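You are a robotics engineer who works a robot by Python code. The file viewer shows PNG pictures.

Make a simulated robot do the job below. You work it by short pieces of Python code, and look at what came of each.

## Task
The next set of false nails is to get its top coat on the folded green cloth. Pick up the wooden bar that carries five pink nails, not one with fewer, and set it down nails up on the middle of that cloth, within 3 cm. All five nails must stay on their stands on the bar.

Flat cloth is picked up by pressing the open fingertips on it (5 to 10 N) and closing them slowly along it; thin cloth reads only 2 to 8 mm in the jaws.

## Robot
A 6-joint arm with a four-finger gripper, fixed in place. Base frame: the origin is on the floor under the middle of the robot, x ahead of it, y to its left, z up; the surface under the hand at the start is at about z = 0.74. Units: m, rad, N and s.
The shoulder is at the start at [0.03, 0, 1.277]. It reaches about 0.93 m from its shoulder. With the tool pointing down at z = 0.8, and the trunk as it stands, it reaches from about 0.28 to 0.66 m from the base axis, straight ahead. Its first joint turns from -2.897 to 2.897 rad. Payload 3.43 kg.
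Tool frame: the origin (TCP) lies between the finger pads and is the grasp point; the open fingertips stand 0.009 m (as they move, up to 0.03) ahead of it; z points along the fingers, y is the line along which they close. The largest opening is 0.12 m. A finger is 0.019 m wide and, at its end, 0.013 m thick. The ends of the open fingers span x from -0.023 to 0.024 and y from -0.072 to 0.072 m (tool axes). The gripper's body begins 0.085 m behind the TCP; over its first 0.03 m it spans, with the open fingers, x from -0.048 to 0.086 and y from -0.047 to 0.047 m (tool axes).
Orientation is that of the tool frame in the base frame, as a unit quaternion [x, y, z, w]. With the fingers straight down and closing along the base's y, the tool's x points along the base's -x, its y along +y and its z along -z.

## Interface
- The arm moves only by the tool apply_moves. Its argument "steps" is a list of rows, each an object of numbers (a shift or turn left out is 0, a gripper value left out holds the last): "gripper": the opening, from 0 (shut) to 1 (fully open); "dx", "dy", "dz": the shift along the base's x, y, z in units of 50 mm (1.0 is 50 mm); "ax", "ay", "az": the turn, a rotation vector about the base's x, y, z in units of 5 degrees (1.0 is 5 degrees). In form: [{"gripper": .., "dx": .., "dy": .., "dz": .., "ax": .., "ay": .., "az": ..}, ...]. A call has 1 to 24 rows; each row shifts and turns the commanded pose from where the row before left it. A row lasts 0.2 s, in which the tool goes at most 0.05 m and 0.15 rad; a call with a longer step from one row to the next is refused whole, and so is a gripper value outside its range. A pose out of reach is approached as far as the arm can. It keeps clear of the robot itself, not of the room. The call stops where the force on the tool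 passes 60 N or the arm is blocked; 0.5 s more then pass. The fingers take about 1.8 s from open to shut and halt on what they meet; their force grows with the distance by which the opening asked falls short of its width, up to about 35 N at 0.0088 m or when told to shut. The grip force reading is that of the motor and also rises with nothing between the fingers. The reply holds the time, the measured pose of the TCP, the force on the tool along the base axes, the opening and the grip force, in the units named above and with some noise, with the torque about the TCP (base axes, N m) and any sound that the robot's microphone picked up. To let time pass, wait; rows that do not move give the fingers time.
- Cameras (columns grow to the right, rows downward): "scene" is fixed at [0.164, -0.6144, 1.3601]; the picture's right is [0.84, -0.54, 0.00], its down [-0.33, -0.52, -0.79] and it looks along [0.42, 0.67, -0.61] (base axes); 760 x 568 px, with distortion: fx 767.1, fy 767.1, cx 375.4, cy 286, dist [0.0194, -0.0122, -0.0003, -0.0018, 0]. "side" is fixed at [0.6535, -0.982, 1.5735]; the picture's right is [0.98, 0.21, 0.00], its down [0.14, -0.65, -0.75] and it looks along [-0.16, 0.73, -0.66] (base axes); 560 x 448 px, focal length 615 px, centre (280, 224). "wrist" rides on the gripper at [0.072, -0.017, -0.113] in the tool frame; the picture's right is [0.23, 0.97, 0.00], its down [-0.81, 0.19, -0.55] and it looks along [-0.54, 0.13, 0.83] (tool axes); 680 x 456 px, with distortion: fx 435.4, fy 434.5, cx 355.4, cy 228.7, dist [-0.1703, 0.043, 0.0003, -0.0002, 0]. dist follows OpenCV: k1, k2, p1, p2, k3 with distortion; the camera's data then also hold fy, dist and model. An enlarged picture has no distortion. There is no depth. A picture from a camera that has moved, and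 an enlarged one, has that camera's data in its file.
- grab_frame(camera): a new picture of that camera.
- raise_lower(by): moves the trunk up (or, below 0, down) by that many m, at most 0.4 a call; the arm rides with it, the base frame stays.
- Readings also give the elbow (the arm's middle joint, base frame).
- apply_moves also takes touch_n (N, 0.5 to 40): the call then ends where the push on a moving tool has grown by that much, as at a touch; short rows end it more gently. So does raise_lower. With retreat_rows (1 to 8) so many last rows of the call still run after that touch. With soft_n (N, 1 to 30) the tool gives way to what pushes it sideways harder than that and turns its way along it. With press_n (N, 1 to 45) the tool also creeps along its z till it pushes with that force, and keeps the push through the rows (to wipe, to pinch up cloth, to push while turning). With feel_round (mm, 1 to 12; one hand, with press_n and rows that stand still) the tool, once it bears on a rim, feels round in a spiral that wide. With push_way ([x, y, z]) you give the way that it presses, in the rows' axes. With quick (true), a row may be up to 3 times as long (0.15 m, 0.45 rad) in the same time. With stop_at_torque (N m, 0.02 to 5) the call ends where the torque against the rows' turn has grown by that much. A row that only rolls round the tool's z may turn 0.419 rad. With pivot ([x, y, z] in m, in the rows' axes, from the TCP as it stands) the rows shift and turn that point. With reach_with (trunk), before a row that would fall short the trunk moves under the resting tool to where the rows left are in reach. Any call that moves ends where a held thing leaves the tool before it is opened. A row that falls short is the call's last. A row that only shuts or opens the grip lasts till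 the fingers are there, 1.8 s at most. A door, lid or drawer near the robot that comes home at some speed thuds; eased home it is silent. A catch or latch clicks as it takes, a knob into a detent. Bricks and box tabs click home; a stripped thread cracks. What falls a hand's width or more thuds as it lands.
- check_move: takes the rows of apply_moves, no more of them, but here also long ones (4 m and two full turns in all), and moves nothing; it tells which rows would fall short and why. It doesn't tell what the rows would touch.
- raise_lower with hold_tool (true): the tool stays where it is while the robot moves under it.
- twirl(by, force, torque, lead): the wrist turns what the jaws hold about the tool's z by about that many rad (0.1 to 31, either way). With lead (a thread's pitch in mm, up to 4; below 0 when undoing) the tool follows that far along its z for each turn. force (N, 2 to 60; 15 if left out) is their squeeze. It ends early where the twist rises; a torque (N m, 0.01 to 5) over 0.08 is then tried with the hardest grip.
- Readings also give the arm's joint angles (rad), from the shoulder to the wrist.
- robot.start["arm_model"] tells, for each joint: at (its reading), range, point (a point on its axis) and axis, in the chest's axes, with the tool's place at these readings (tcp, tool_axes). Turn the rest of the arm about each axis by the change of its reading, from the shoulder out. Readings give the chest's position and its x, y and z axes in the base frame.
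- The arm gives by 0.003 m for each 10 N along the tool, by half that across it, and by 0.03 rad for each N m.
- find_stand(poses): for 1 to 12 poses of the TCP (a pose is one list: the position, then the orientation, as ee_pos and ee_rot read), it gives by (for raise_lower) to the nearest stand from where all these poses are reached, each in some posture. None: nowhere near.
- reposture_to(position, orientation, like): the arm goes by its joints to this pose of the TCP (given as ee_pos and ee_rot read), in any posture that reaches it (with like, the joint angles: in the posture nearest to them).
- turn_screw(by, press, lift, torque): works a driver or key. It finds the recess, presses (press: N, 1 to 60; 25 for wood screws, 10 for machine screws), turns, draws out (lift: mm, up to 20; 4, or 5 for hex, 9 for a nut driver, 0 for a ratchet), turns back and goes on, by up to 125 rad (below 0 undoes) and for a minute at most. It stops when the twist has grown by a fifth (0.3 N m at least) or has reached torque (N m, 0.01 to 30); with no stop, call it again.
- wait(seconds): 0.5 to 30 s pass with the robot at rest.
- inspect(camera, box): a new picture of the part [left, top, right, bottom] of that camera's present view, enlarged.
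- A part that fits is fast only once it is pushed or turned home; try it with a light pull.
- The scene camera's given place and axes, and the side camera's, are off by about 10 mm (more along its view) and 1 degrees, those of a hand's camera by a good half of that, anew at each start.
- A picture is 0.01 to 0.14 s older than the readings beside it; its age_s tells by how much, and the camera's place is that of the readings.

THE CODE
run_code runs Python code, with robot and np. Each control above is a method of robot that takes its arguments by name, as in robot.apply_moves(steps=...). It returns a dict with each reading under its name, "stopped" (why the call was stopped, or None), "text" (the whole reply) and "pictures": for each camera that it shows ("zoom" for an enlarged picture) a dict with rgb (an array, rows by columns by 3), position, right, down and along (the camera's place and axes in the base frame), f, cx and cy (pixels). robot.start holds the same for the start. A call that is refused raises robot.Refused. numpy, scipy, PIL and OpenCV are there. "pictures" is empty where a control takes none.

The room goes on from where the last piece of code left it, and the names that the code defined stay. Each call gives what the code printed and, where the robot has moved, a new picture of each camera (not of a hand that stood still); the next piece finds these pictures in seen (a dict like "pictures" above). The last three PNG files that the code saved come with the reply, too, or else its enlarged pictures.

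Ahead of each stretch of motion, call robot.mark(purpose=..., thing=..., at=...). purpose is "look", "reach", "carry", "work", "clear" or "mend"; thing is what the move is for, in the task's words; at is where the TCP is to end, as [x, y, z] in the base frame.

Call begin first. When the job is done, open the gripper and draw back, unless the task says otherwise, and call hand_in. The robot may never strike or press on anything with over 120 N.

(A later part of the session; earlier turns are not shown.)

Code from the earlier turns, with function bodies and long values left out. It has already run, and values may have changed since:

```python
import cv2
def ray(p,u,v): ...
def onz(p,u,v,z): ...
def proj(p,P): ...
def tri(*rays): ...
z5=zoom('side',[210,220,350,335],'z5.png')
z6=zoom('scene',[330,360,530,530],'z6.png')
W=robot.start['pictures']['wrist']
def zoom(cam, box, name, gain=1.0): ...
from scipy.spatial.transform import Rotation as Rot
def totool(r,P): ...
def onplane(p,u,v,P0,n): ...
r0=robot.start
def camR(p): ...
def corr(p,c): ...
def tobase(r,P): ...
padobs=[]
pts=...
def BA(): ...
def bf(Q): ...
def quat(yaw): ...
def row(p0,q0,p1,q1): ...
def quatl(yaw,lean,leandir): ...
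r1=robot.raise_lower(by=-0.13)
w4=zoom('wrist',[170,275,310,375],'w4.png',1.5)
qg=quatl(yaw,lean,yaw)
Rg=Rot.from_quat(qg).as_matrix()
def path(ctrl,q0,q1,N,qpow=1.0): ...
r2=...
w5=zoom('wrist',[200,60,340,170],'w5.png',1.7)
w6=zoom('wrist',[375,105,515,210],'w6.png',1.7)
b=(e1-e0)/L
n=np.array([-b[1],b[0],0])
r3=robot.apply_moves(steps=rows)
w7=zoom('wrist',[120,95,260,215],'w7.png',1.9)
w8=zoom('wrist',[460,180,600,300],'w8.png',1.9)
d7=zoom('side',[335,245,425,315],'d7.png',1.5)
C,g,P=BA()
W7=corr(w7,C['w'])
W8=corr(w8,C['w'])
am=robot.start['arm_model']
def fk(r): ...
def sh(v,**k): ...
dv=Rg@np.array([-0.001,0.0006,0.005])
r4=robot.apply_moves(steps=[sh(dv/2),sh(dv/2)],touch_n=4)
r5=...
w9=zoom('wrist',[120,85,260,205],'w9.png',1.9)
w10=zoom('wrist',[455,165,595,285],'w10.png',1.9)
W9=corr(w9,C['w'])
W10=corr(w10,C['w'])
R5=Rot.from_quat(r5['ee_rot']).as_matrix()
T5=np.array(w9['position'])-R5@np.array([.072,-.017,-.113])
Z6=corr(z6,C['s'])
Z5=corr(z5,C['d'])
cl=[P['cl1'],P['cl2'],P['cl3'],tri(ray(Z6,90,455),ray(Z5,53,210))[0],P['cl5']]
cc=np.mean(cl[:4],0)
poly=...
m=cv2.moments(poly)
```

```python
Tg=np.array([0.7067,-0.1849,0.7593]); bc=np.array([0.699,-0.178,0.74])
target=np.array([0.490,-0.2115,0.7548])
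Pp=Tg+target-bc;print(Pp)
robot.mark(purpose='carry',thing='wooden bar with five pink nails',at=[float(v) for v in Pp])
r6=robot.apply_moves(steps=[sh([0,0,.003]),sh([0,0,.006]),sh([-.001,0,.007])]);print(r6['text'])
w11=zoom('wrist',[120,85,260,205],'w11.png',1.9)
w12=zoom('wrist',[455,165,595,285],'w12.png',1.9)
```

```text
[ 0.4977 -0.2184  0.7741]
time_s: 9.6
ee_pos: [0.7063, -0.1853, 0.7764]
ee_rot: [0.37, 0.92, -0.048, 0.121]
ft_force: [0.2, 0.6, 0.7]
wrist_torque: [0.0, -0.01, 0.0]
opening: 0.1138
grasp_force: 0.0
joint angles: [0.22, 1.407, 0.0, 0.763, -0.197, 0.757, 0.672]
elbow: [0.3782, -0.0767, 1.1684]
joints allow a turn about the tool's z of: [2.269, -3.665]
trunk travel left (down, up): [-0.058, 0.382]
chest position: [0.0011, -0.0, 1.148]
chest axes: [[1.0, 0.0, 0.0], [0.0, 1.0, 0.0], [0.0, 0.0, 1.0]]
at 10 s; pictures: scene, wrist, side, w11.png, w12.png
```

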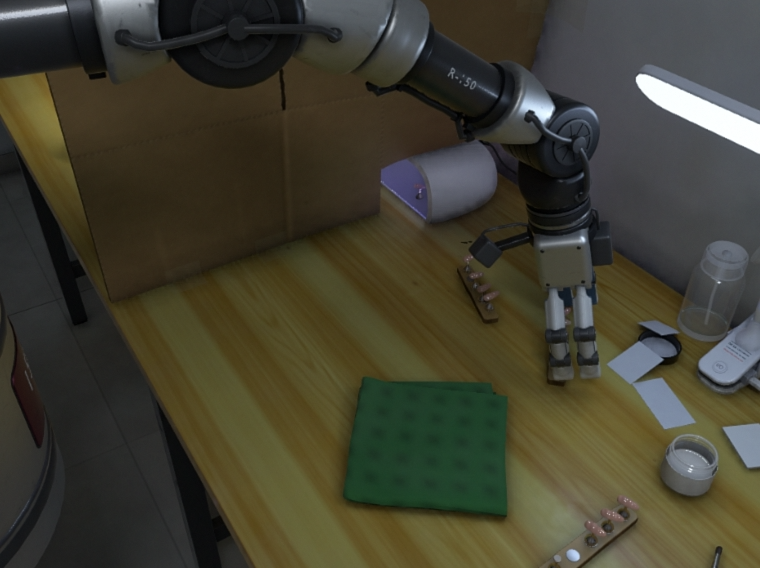

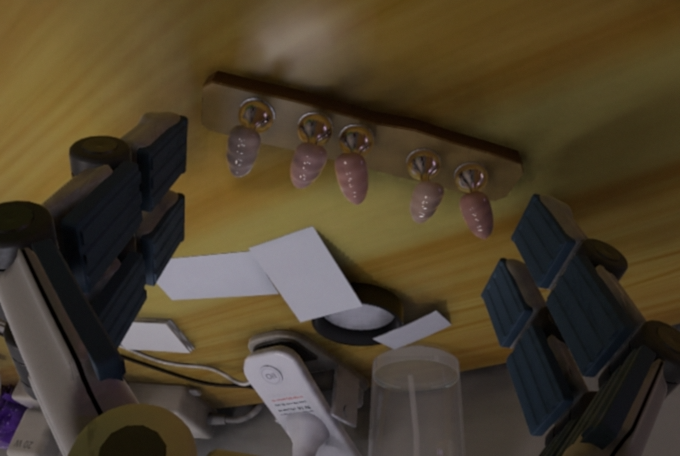

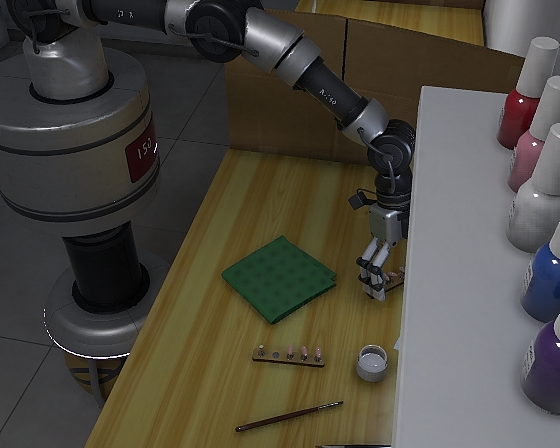

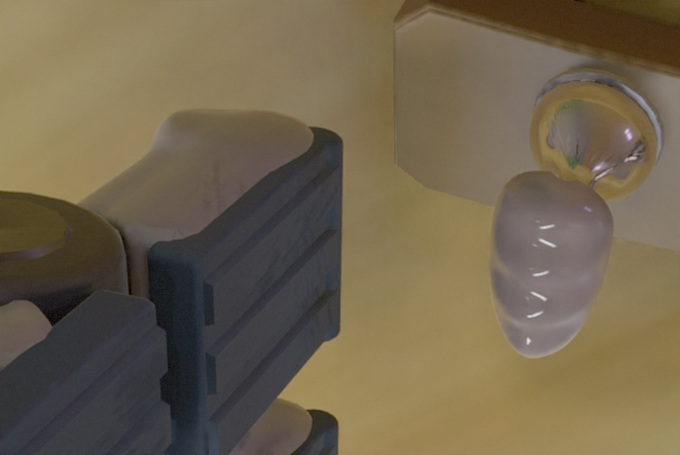

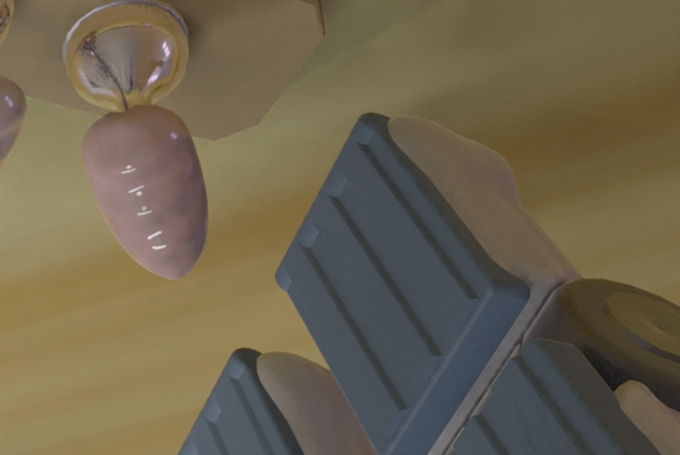

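```python
print({k:v for k,v in r6.items() if k not in('pictures','text')})
print({k:v for k,v in r5.items() if k not in('pictures','text')})
def tipcalc(p,half,s,L_):
    q=corr(p,C['w']);Rc=camR(p);Rt=np.array([[0.2308,0.973,0],[-0.8106,0.1923,-0.5531],[-0.5382,0.1276,0.8331]]).T
    R=Rc@np.linalg.inv(Rt);T=np.array(p['position'])-R@np.array([.0717,-.017,-.113])
    return np.array([R.T@(onplane(q,*uv,T+R[:,1]*s*half,R[:,1])-T) for uv in L_])
print('open',tipcalc(w7,.05975,-1,[(288,100),(289,312)]),tipcalc(w8,.05975,1,[(388,82),(296,246)]))
print('now',tipcalc(w11,.0569,-1,[(342,130),(341,338)]),tipcalc(w12,.0569,1,[(362,113),(275,277)]))
x1=zoom('wrist',[185,55,385,215],'x1.png',1.8)
x2=zoom('wrist',[370,110,550,250],'x2.png',1.8)
x3=zoom('side',[335,245,425,315],'x3.png',1.5)
```

```text
{'stopped': None, 'time_s': 9.6, 'ee_pos': [0.7063, -0.1853, 0.7764], 'ee_rot': [0.37, 0.92, -0.048, 0.121], 'ft_force': [0.2, 0.6, 0.7], 'wrist_torque': [0.0, -0.01, 0.0], 'opening': 0.1138, 'grasp_force': 0.0, 'joint angles': [0.22, 1.407, 0.0, 0.763, -0.197, 0.757, 0.672], 'elbow': [0.3782, -0.0767, 1.1684], "joints allow a turn about the tool's z of": [2.269, -3.665], 'trunk travel left (down, up)': [-0.058, 0.382], 'chest position': [0.0011, -0.0, 1.148], 'chest axes': [[1.0, 0.0, 0.0], [0.0, 1.0, 0.0], [0.0, 0.0, 1.0]]}
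{'stopped': None, 'time_s': 8.2, 'ee_pos': [0.7061, -0.1846, 0.7599], 'ee_rot': [0.368, 0.921, -0.049, 0.119], 'ft_force': [0.1, -0.1, -1.1], 'mean force': [0.05, 0.0, 0.76], 'wrist_torque': [-0.02, 0.01, -0.01], 'opening': 0.1133, 'grasp_force': 20.3, 'joint angles': [0.22, 1.454, 0.0, 0.712, -0.194, 0.761, 0.667], 'elbow': [0.3772, -0.0769, 1.1528], "joints allow a turn about the tool's z of": [2.269, -3.665], 'trunk travel left (down, up)': [-0.058, 0.382], 'chest position': [0.0011, -0.0, 1.148], 'chest axes': [[1.0, 0.0, 0.0], [0.0, 1.0, 0.0], [0.0, 0.0, 1.0]]}
open [[ 0.0211 -0.0598  0.0116]
 [ 0.001  -0.0598  0.0118]] [[0.0231 0.0598 0.0075]
 [0.0048 0.0598 0.0075]]
now [[ 0.0211 -0.0569  0.0159]
 [ 0.0003 -0.0569  0.0166]] [[0.0229 0.0569 0.0114]
 [0.0046 0.0569 0.0112]]
at 10 s; pictures: x1.png, x2.png, x3.png
```

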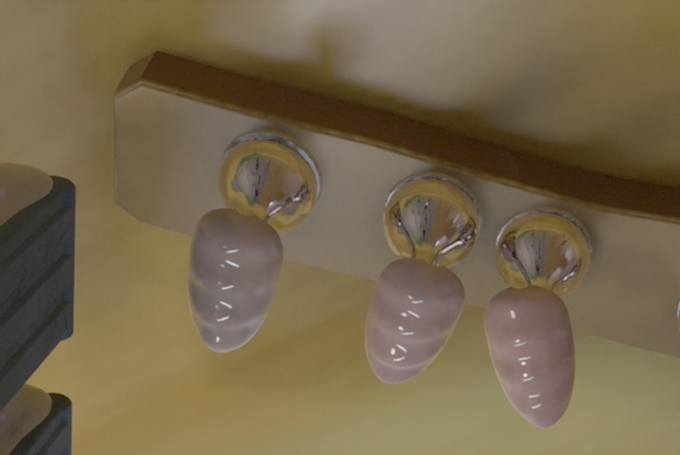

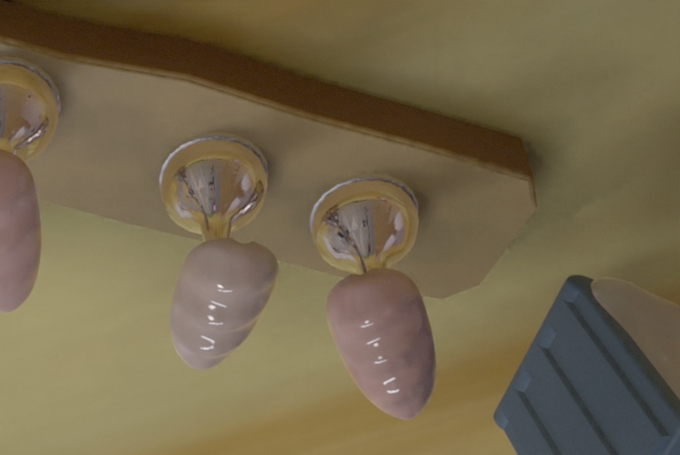

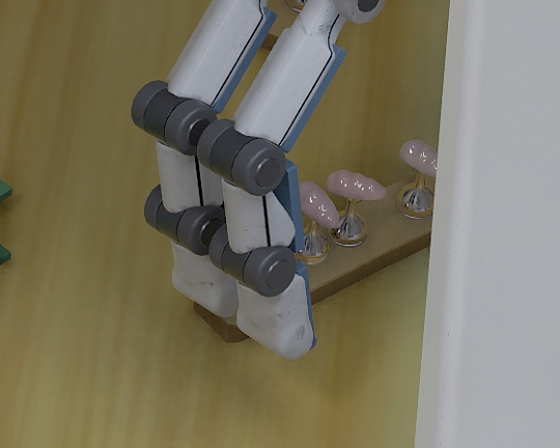

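```python
def tcp_from(p):
    Rc=camR(p);Rt=np.array([[0.2308,0.973,0],[-0.8106,0.1923,-0.5531],[-0.5382,0.1276,0.8331]]).T
    R=Rc@np.linalg.inv(Rt);return np.array(p['position'])-R@np.array([.0717,-.017,-.113]),R
for p in (W,w4,w5,w7,w9,w11): print(tcp_from(p)[0])
X1=corr(x1,C['w']);X2=corr(x2,C['w'])
for zt in (.7455,.7465):
    for name,(pa,pb,A,B) in dict(before=(W7,W8,[(341,116),(352,249)],[(301,77),(236,164)]),held=(W9,W10,[(335,172),(346,308)],[(353,157),(284,246)]),now=(X1,X2,[(114,97),(116,205)],[(536,206),(480,284)])).items():
        E=np.array([onz(pa,*uv,zt) for uv in A]+[onz(pb,*uv,zt) for uv in B]);v=E[2:].mean(0)-E[:2].mean(0)
        print(zt,name,E.mean(0),np.linalg.norm(v),np.degrees(np.arctan2(v[1],v[0])))
```

```text
[0.5322 0.0644 0.9892]
[0.5316 0.0638 0.8601]
[ 0.6945 -0.1727  0.8118]
[ 0.705  -0.1849  0.7652]
[ 0.707  -0.1846  0.7592]
[ 0.706  -0.1844  0.776 ]
0.7455 before [ 0.6998 -0.18    0.7455] 0.11327872699744093 46.57774939715633
0.7455 held [ 0.7002 -0.177   0.7455] 0.1119101358157009 46.74343920849771
0.7455 now [ 0.6978 -0.1755  0.7455] 0.11287386501131513 44.79856412436853
0.7465 before [ 0.6991 -0.1795  0.7465] 0.11223408972697356 46.577749397156396
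0.7465 held [ 0.6994 -0.1765  0.7465] 0.11081984832959098 46.74343920849777
0.7465 now [ 0.6972 -0.1751  0.7465] 0.11192722561515206 44.79856412436851
at 10 s; pictures: none, as the robot has not moved
```

```python
zt=.7455
Eh=np.array([onz(W9,335,172,zt),onz(W10,353,157,zt)]);En=np.array([onz(X1,114,97,zt),onz(X2,536,206,zt)])
Th,Rh=tcp_from(w9);Tn,Rn=tcp_from(x1)
rel=Rh.T@(Eh.mean(0)-Th);print('held rel',rel,[Rh.T@(q-Th) for q in Eh],'now',[Rn.T@(q-Tn) for q in En])
v=Rn.T@(En[1]-En[0]);dyaw=-1.5;print(np.degrees(np.arctan2(v[0],v[1])))
R2=Rot.from_euler('z',dyaw,degrees=True).as_matrix()@Rn
Tg=En.mean(0)-R2@(rel+np.array([0.0015,0,-0.003]));dv=Tg-Tn;print(Tg,dv)
robot.mark(purpose='mend',thing='wooden bar with five pink nails',at=[float(v) for v in Tg])
h=np.array([dv[0],dv[1],0]);zv=np.array([0,0,dv[2]])
rows=[sh(h*.5+zv*.08,az=dyaw/10,gripper=1.0),sh(h*.5+zv*.12,az=dyaw/10,gripper=1.0)]+[sh(zv*f,gripper=1.0) for f in (.15,.25,.25,.15)]
r7=robot.apply_moves(steps=rows,touch_n=4);print(r7['text'])
y1=zoom('wrist',[120,85,260,205],'y1.png',1.9)
y2=zoom('wrist',[455,165,595,285],'y2.png',1.9)
y3=zoom('side',[335,245,425,315],'y3.png',1.5)
```

```text
held rel [0.02   0.0008 0.0089] [array([ 0.0203, -0.0551,  0.0088]), array([0.0196, 0.0568, 0.009 ])] now [array([ 0.0284, -0.0553,  0.024 ]), array([0.0242, 0.0573, 0.0252])]
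-2.103044475440936
[ 0.7058 -0.1848  0.7567] [-0.0001 -0.0003 -0.0193]
time_s: 11.3
ee_pos: [0.7061, -0.1846, 0.7559]
ee_rot: [0.379, 0.916, -0.05, 0.12]
ft_force: [-0.1, 0.5, 0.3]
wrist_torque: [-0.01, -0.02, 0.01]
opening: 0.1198
grasp_force: 0.1
joint angles: [0.22, 1.459, 0.0, 0.712, -0.202, 0.759, 0.7]
elbow: [0.376, -0.0756, 1.1521]
joints allow a turn about the tool's z of: [2.269, -3.665]
trunk travel left (down, up): [-0.058, 0.382]
chest position: [0.0011, -0.0, 1.148]
chest axes: [[1.0, 0.0, 0.0], [0.0, 1.0, 0.0], [0.0, 0.0, 1.0]]
at 11 s; pictures: scene, wrist, side, y1.png, y2.png, y3.png
```

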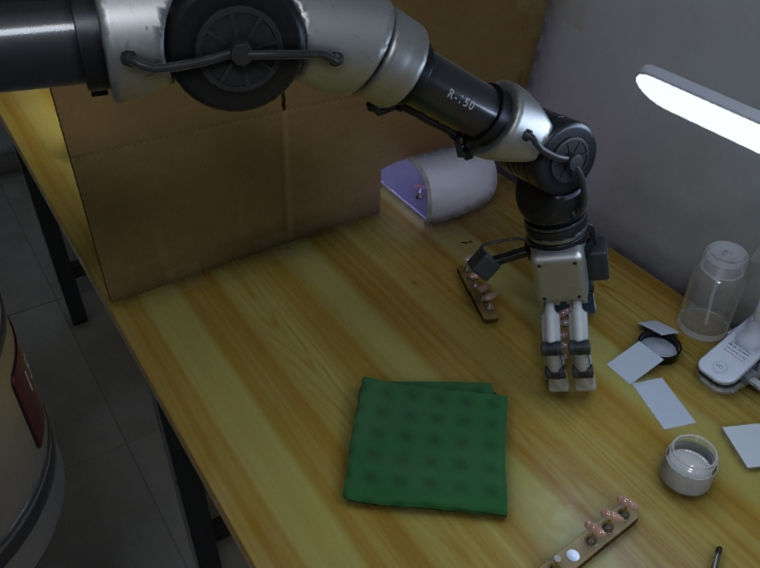

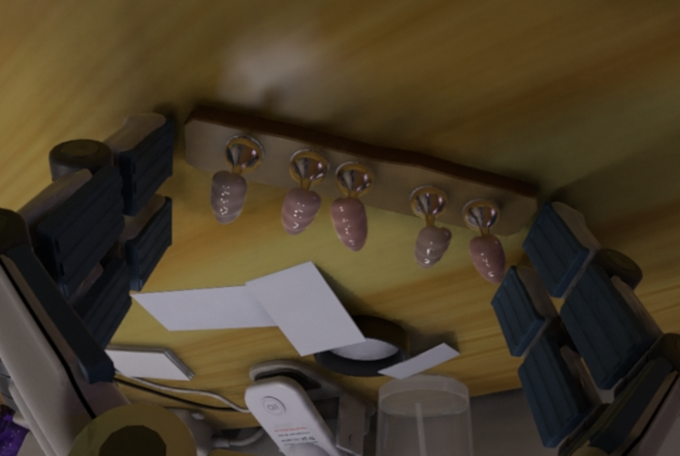

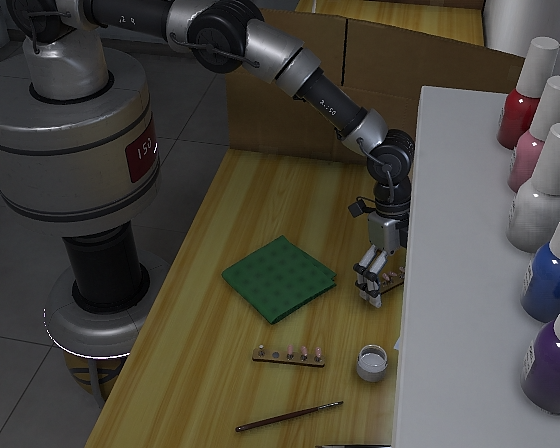

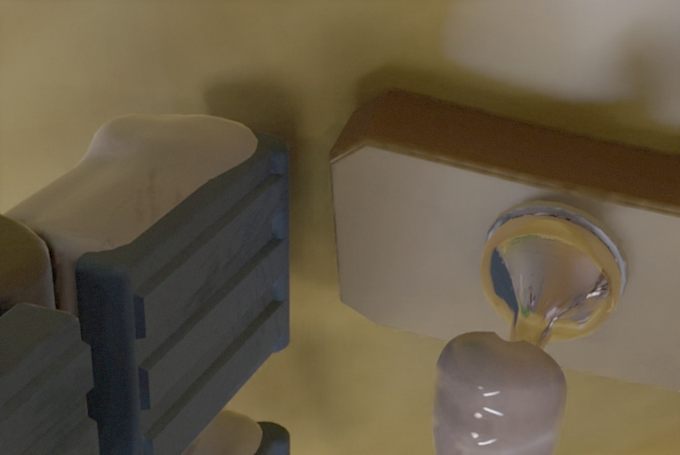

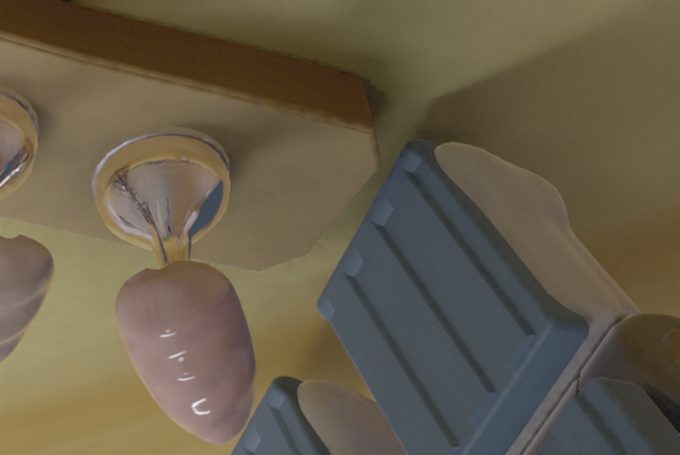

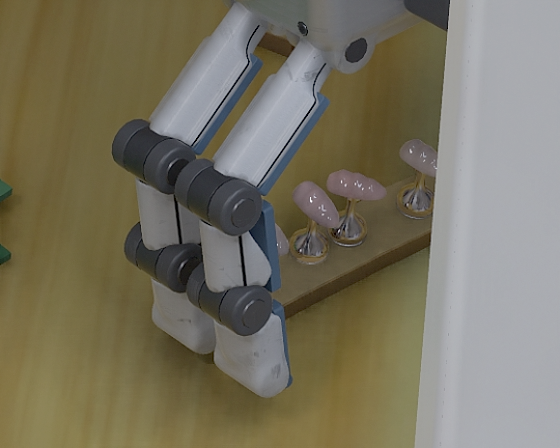

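```python
GV=0.86
r8=robot.apply_moves(steps=[dict(gripper=GV)]);print(r8['text'])
y4=zoom('wrist',[120,85,260,205],'y4.png',1.9)
y5=zoom('wrist',[455,165,595,285],'y5.png',1.9)
y6=zoom('side',[335,245,425,315],'y6.png',1.5)
```

```text
time_s: 12.2
ee_pos: [0.7053, -0.1854, 0.7589]
ee_rot: [0.382, 0.915, -0.05, 0.12]
ft_force: [-1.5, 0.2, 4.4]
mean force: [-0.43, 0.54, 2.13]
wrist_torque: [0.05, 0.04, 0.0]
opening: 0.1135
grasp_force: 32.6
joint angles: [0.218, 1.456, 0.0, 0.71, -0.202, 0.764, 0.703]
elbow: [0.3777, -0.0802, 1.1495]
joints allow a turn about the tool's z of: [2.269, -3.665]
trunk travel left (down, up): [-0.058, 0.382]
chest position: [0.0007, 0.0001, 1.148]
chest axes: [[1.0, 0.0, 0.0004], [0.0, 1.0, -0.0001], [-0.0004, 0.0001, 1.0]]
at 12 s; pictures: scene, wrist, side, y4.png, y5.png, y6.png
```

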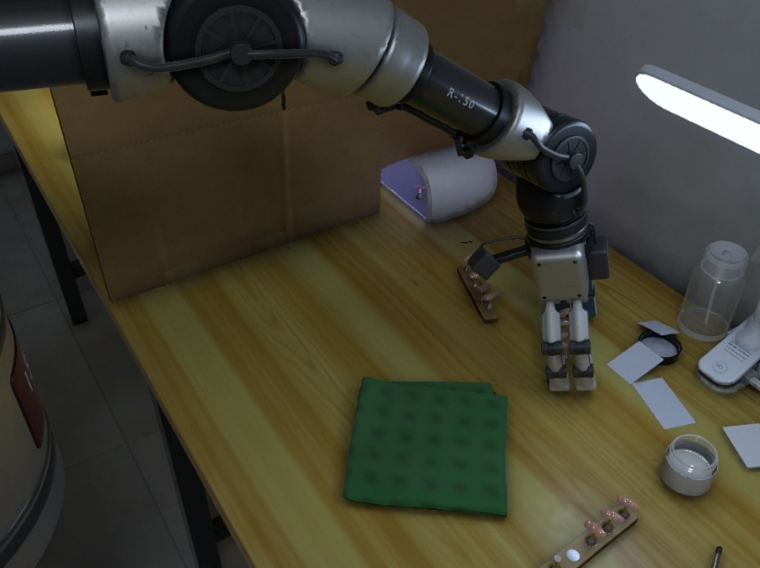

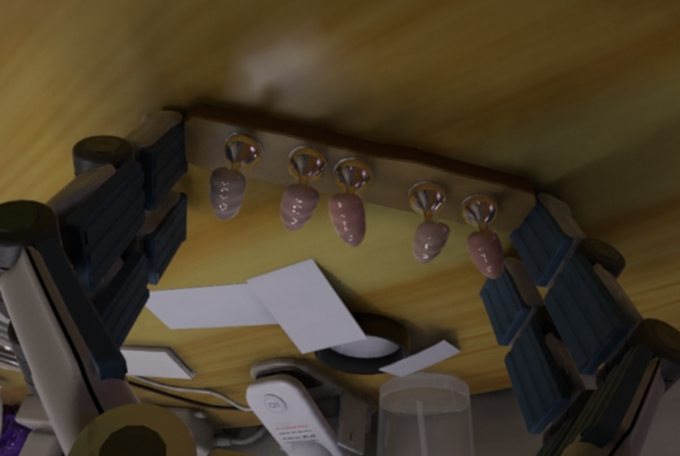

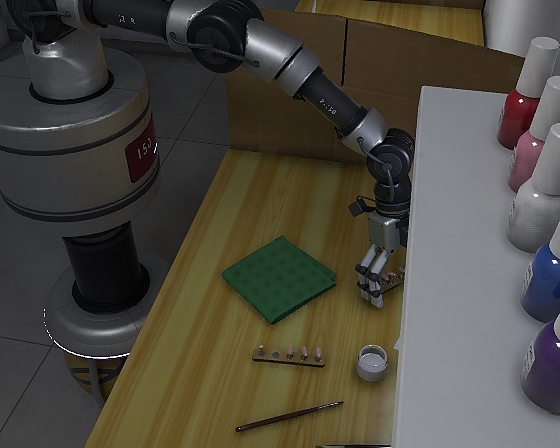

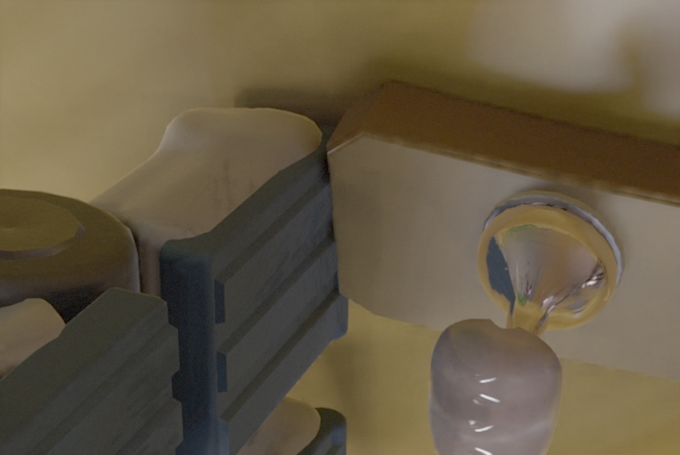

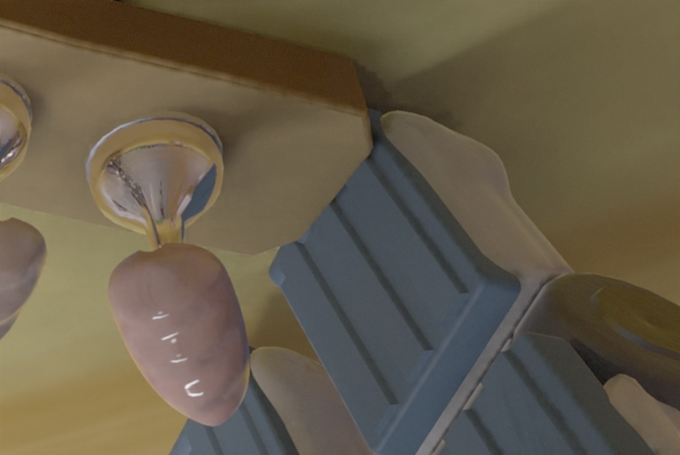

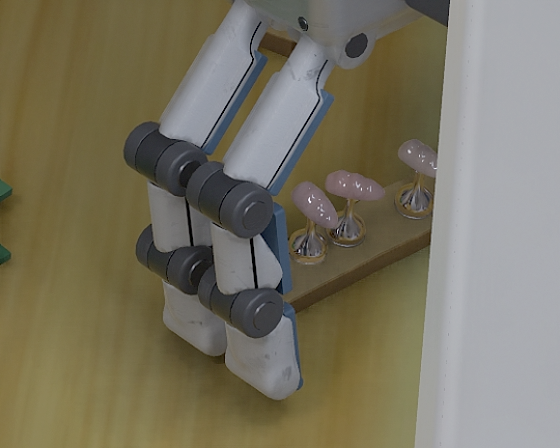

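```python
bc=np.array([0.6972,-0.1758,0.7395]);Tg=np.array([0.7058,-0.185,0.7578])
Pp=Tg+target-bc;print(Pp)
robot.mark(purpose='carry',thing='wooden bar with five pink nails',at=[float(v) for v in Pp])
r9=robot.apply_moves(steps=[sh([0,0,z],gripper=GV) for z in (.001,.002,.002)]);print(r9['text'])
y7=zoom('wrist',[120,85,260,205],'y7.png',1.9)
y8=zoom('wrist',[455,165,595,285],'y8.png',1.9)
y9=zoom('side',[335,245,425,315],'y9.png',1.5)
```

```text
[ 0.4986 -0.2207  0.7731]
time_s: 13.1
ee_pos: [0.7052, -0.1847, 0.7606]
ee_rot: [0.382, 0.915, -0.05, 0.121]
ft_force: [-0.4, -0.2, -0.7]
wrist_torque: [0.02, -0.02, 0.03]
opening: 0.1135
grasp_force: 32.4
joint angles: [0.218, 1.447, 0.0, 0.724, -0.204, 0.759, 0.705]
elbow: [0.376, -0.0776, 1.1534]
joints allow a turn about the tool's z of: [2.269, -3.665]
trunk travel left (down, up): [-0.058, 0.382]
chest position: [0.0011, -0.0, 1.148]
chest axes: [[1.0, 0.0, 0.0], [0.0, 1.0, 0.0], [0.0, 0.0, 1.0]]
at 13 s; pictures: scene, wrist, side, y7.png, y8.png, y9.png
```

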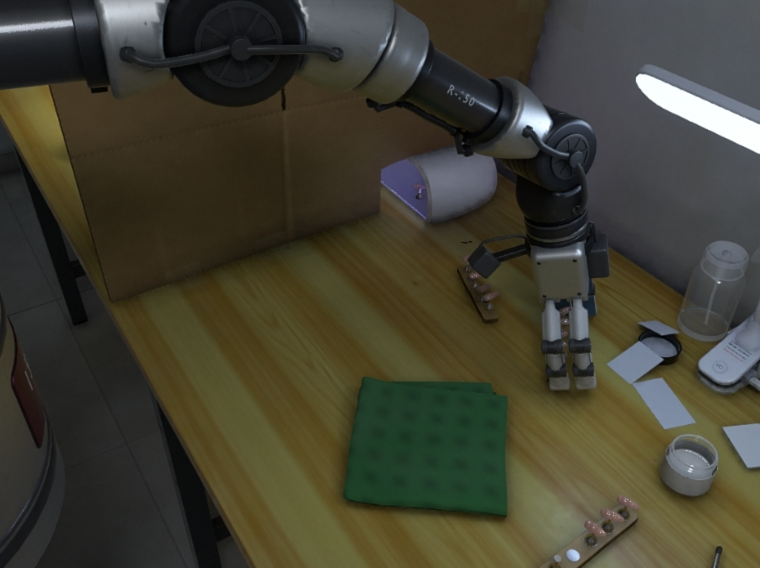

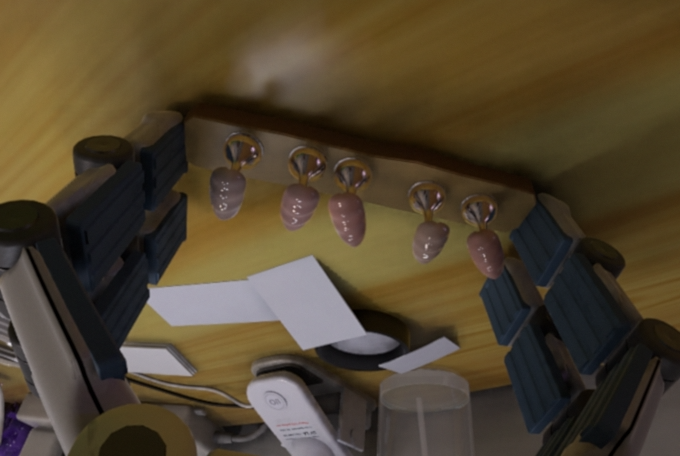

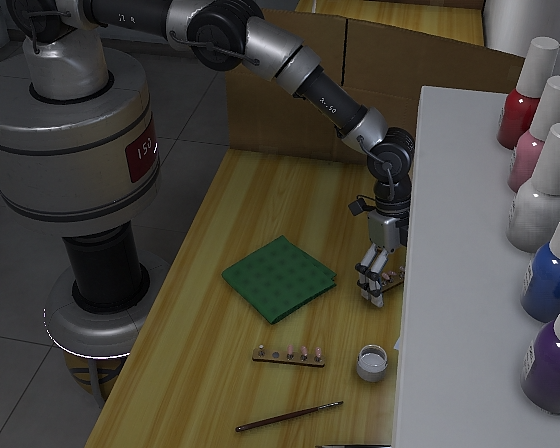

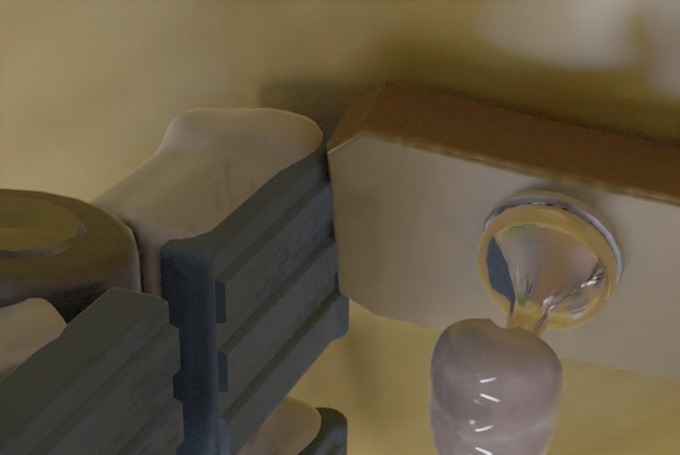

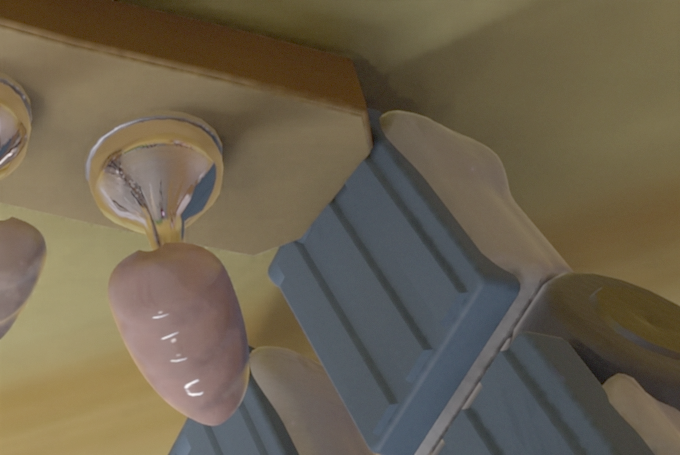

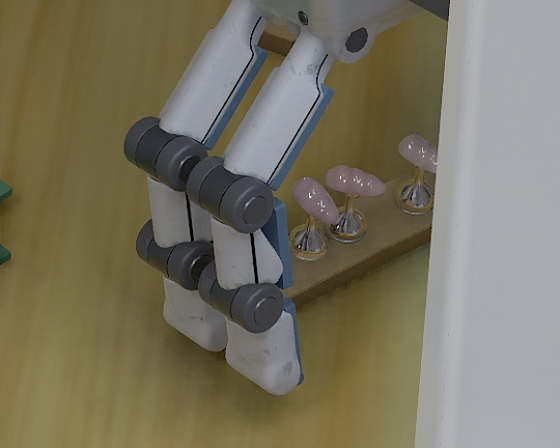

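```python
T9=np.array([0.7056,-0.185,0.7613]);Pe=Pp+np.array([0,0,.008])
rows=path([T9,T9+[-.004,-.003,.048],Pe+[.015,0,.026],Pe],qg,qg,18)
for r in rows: r['gripper']=GV
print(np.round(T9+np.cumsum([[r['dx'],r['dy'],r['dz']] for r in rows],0)*.05,3))
chk=robot.check_move(steps=rows)['text'];print(chk)
if chk.startswith('every'):
    r10=robot.apply_moves(steps=rows);print(r10['text'])
v1=zoom('wrist',[140,70,580,310],'v1.png',1.9)
v2=zoom('scene',[360,370,500,490],'v2.png',1.6)
v3=zoom('side',[225,230,335,320],'v3.png',1.6)
```

```text
[[ 0.705 -0.185  0.764]
 [ 0.703 -0.186  0.769]
 [ 0.7   -0.187  0.774]
 [ 0.693 -0.188  0.779]
 [ 0.682 -0.19   0.785]
 [ 0.668 -0.193  0.79 ]
 [ 0.65  -0.196  0.794]
 [ 0.629 -0.2    0.797]
 [ 0.606 -0.204  0.799]
 [ 0.583 -0.208  0.799]
 [ 0.562 -0.211  0.798]
 [ 0.543 -0.215  0.797]
 [ 0.527 -0.217  0.794]
 [ 0.516 -0.219  0.791]
 [ 0.508 -0.22   0.788]
 [ 0.503 -0.22   0.785]
 [ 0.5   -0.221  0.783]
 [ 0.499 -0.221  0.781]]
every row is in reach
time_s: 17.1
ee_pos: [0.498, -0.2213, 0.7815]
ee_rot: [0.381, 0.915, -0.05, 0.121]
ft_force: [-0.4, 0.8, -0.5]
wrist_torque: [-0.04, -0.01, 0.02]
opening: 0.1135
grasp_force: 32.2
joint angles: [0.394, 0.974, 0.0, 1.824, -0.773, 0.143, 1.152]
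elbow: [0.316, -0.1216, 1.3166]
joints allow a turn about the tool's z of: [1.92, -4.189]
trunk travel left (down, up): [-0.058, 0.382]
chest position: [0.0011, -0.0, 1.148]
chest axes: [[1.0, 0.0, 0.0], [0.0, 1.0, 0.0], [0.0, 0.0, 1.0]]
at 17 s; pictures: scene, wrist, side, v1.png, v2.png, v3.png
```

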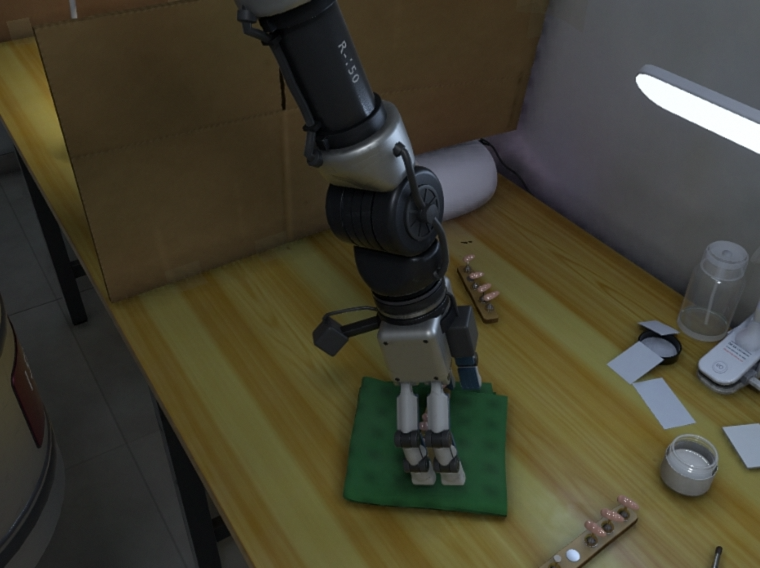

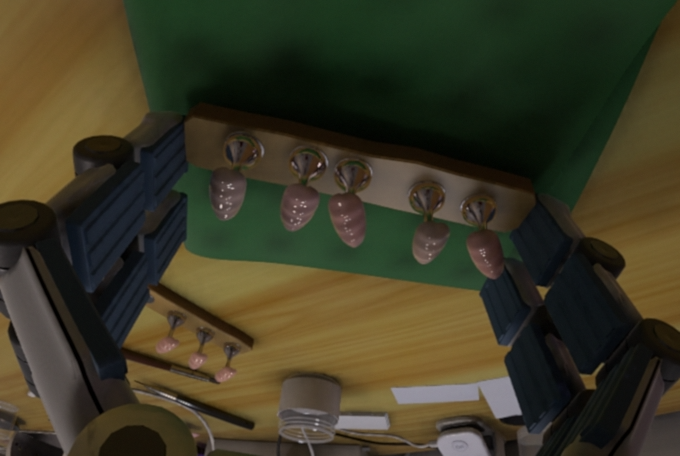

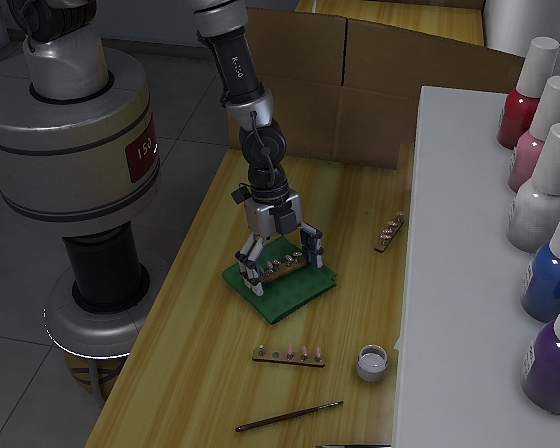

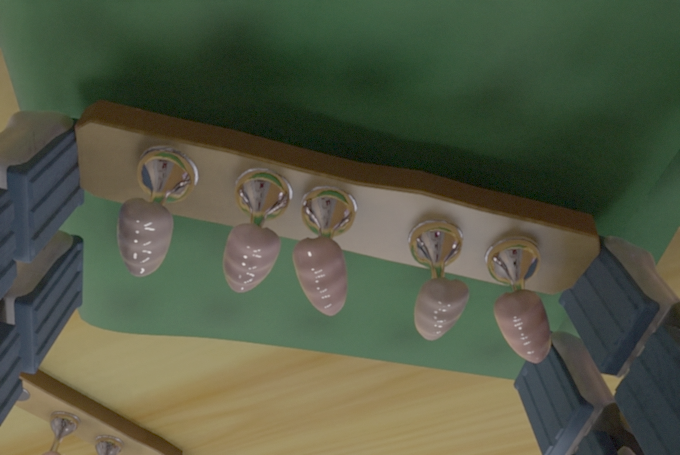

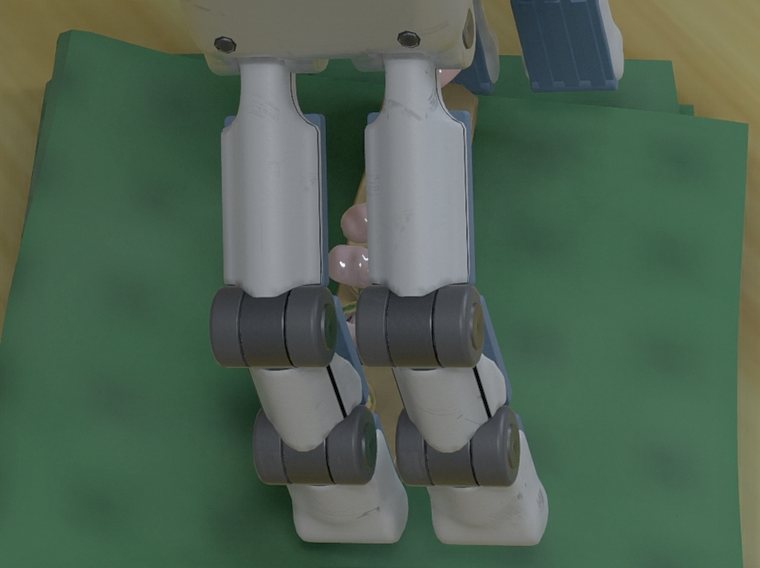

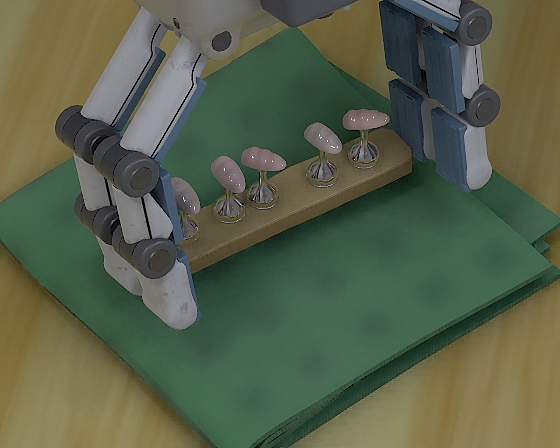

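```python
r11=robot.apply_moves(steps=[sh([0,0,-z],gripper=GV) for z in (.002,.002,.002,.0015,.001,.001,.001,.001,.001,.001,.001,.001)],touch_n=2);print(r11['text'],r11['stopped'])
v4=zoom('wrist',[140,70,580,310],'v4.png',1.9)
v5=zoom('side',[225,230,335,320],'v5.png',1.6)
```

```text
time_s: 18.3
ee_pos: [0.4978, -0.2208, 0.7793]
ee_rot: [0.382, 0.915, -0.05, 0.121]
ft_force: [0.4, 0.0, -0.3]
wrist_torque: [0.02, -0.02, 0.0]
opening: 0.1135
grasp_force: 33.0
joint angles: [0.394, 0.979, 0.0, 1.822, -0.789, 0.14, 1.168]
elbow: [0.3207, -0.1195, 1.3132]
joints allow a turn about the tool's z of: [1.92, -4.189]
trunk travel left (down, up): [-0.059, 0.381]
chest position: [0.0011, -0.0, 1.148]
chest axes: [[1.0, 0.0, 0.0], [0.0, 1.0, 0.0], [0.0, 0.0, 1.0]]
stopped in row 3: the force on the tool changed by as much as was asked; the commanded pose now lies on the row's line, as far along as the tool got stopped in row 3: the force on the tool changed by as much as was asked; the commanded pose now lies on the row's line, as far along as the tool got
at 18 s; pictures: scene, wrist, side, v4.png, v5.png
```

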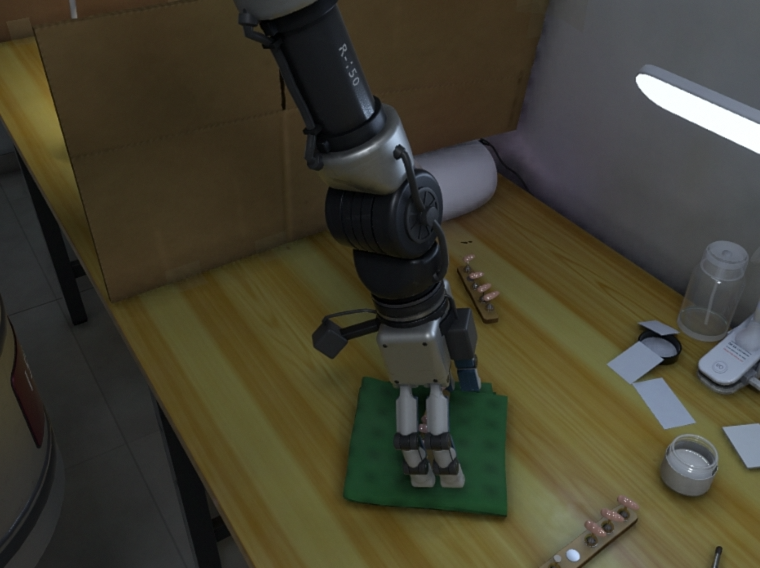

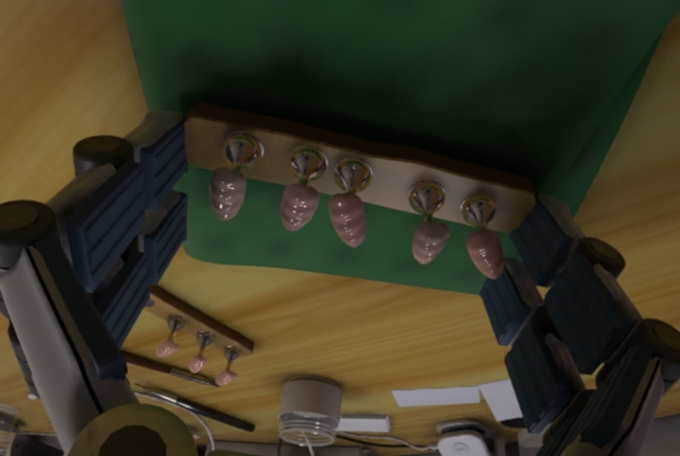

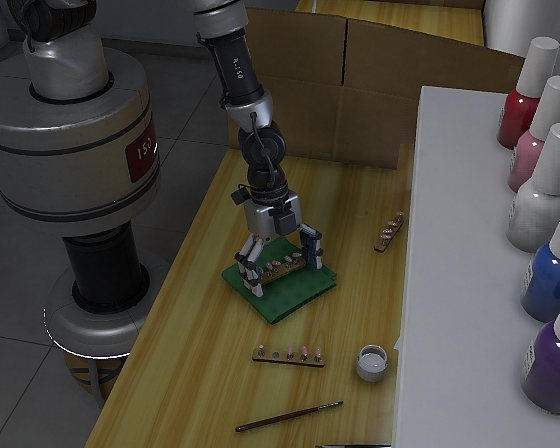

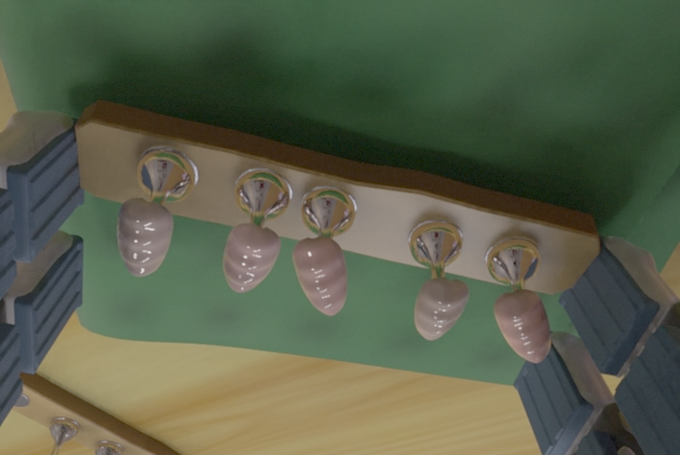

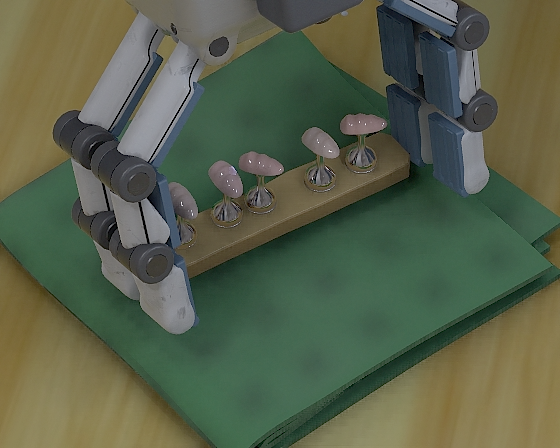

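```python
r12=robot.apply_moves(steps=[sh([0,0,-z],gripper=GV) for z in (.0015,.0015,.0015,.001,.001,.001,.001,.001,.001,.001,.001)],touch_n=3.5);print(r12['text'])
v6=zoom('wrist',[140,70,580,310],'v6.png',1.9)
v7=zoom('side',[225,230,335,320],'v7.png',1.6)
```

```text
time_s: 19.4
ee_pos: [0.4978, -0.2207, 0.7793]
ee_rot: [0.382, 0.915, -0.05, 0.121]
ft_force: [-0.1, -0.2, 0.3]
wrist_torque: [-0.01, -0.04, 0.01]
opening: 0.1135
grasp_force: 32.5
joint angles: [0.394, 0.979, 0.0, 1.822, -0.791, 0.14, 1.169]
elbow: [0.3207, -0.1195, 1.3132]
joints allow a turn about the tool's z of: [1.92, -4.189]
trunk travel left (down, up): [-0.059, 0.381]
chest position: [0.0011, -0.0, 1.148]
chest axes: [[1.0, 0.0, 0.0], [0.0, 1.0, 0.0], [0.0, 0.0, 1.0]]
stopped in row 3: the force on the tool changed by as much as was asked; the commanded pose now lies on the row's line, as far along as the tool got
at 19 s; pictures: scene, wrist, side, v6.png, v7.png
```

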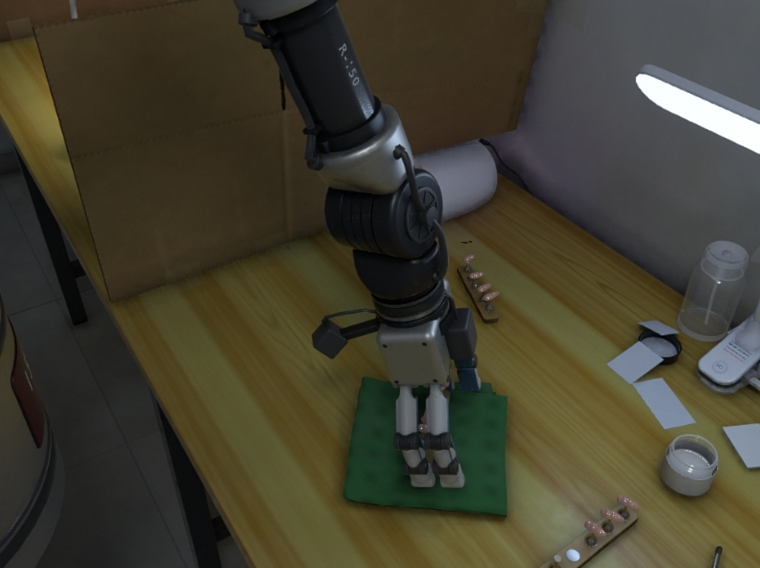

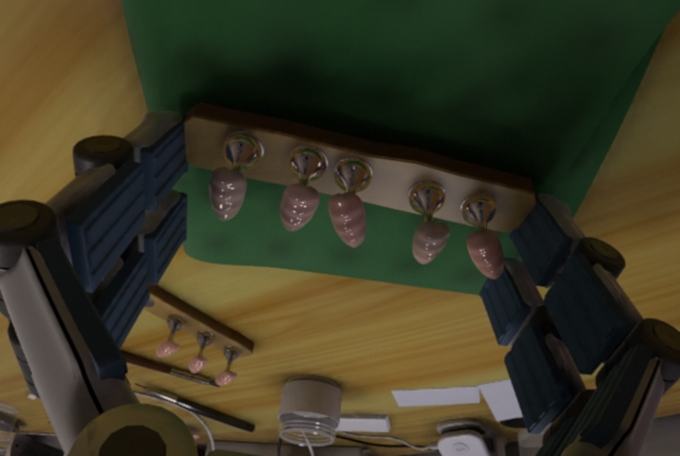

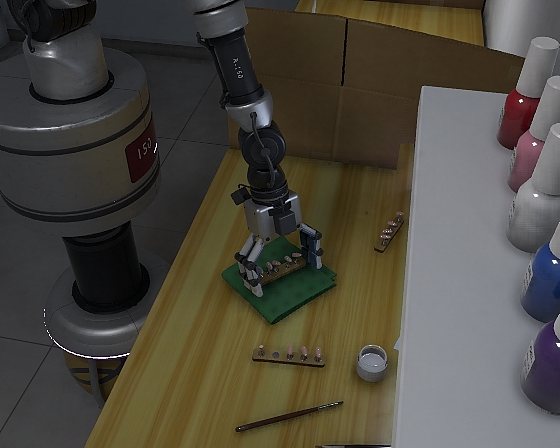

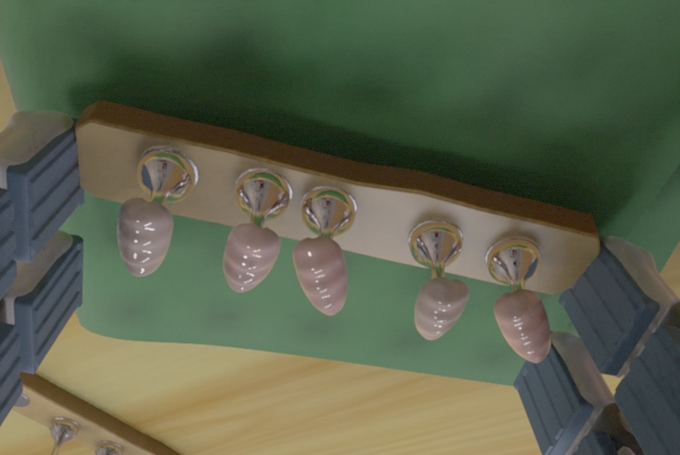

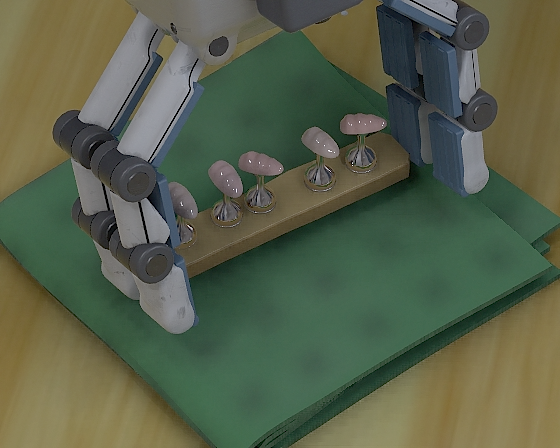

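```python
r13=robot.apply_moves(steps=[sh([0,0,-.0012],gripper=GV)]+[dict(gripper=GV)]*3);print(r13['text'])
F=np.array(r13.get('mean force',r13['ft_force']));M=np.array(r13['wrist_torque'])
rz=-0.0183
rx=(rz*F[0]-M[1])/F[2];ry=(M[0]+rz*F[1])/F[2];print('contact rel TCP along b, n',rx*b[0]+ry*b[1],rx*n[0]+ry*n[1])
v8=zoom('wrist',[140,70,580,310],'v8.png',1.9)
v9=zoom('side',[225,230,335,320],'v9.png',1.6)
```

```text
time_s: 20.2
ee_pos: [0.4977, -0.2207, 0.7793]
ee_rot: [0.382, 0.915, -0.05, 0.121]
ft_force: [-0.3, 0.2, 2.5]
mean force: [-0.27, -0.42, 2.86]
wrist_torque: [0.04, 0.03, 0.02]
opening: 0.1135
grasp_force: 33.0
joint angles: [0.394, 0.979, 0.0, 1.822, -0.791, 0.14, 1.171]
elbow: [0.3207, -0.1195, 1.3132]
joints allow a turn about the tool's z of: [1.92, -4.189]
trunk travel left (down, up): [-0.059, 0.381]
chest position: [0.001, -0.0, 1.148]
chest axes: [[1.0, 0.0, 0.0001], [0.0, 1.0, 0.0], [-0.0001, 0.0, 1.0]]
contact rel TCP along b, n 0.0060482128141598765 0.017837963974044965
at 20 s; pictures: scene, wrist, side, v8.png, v9.png
```

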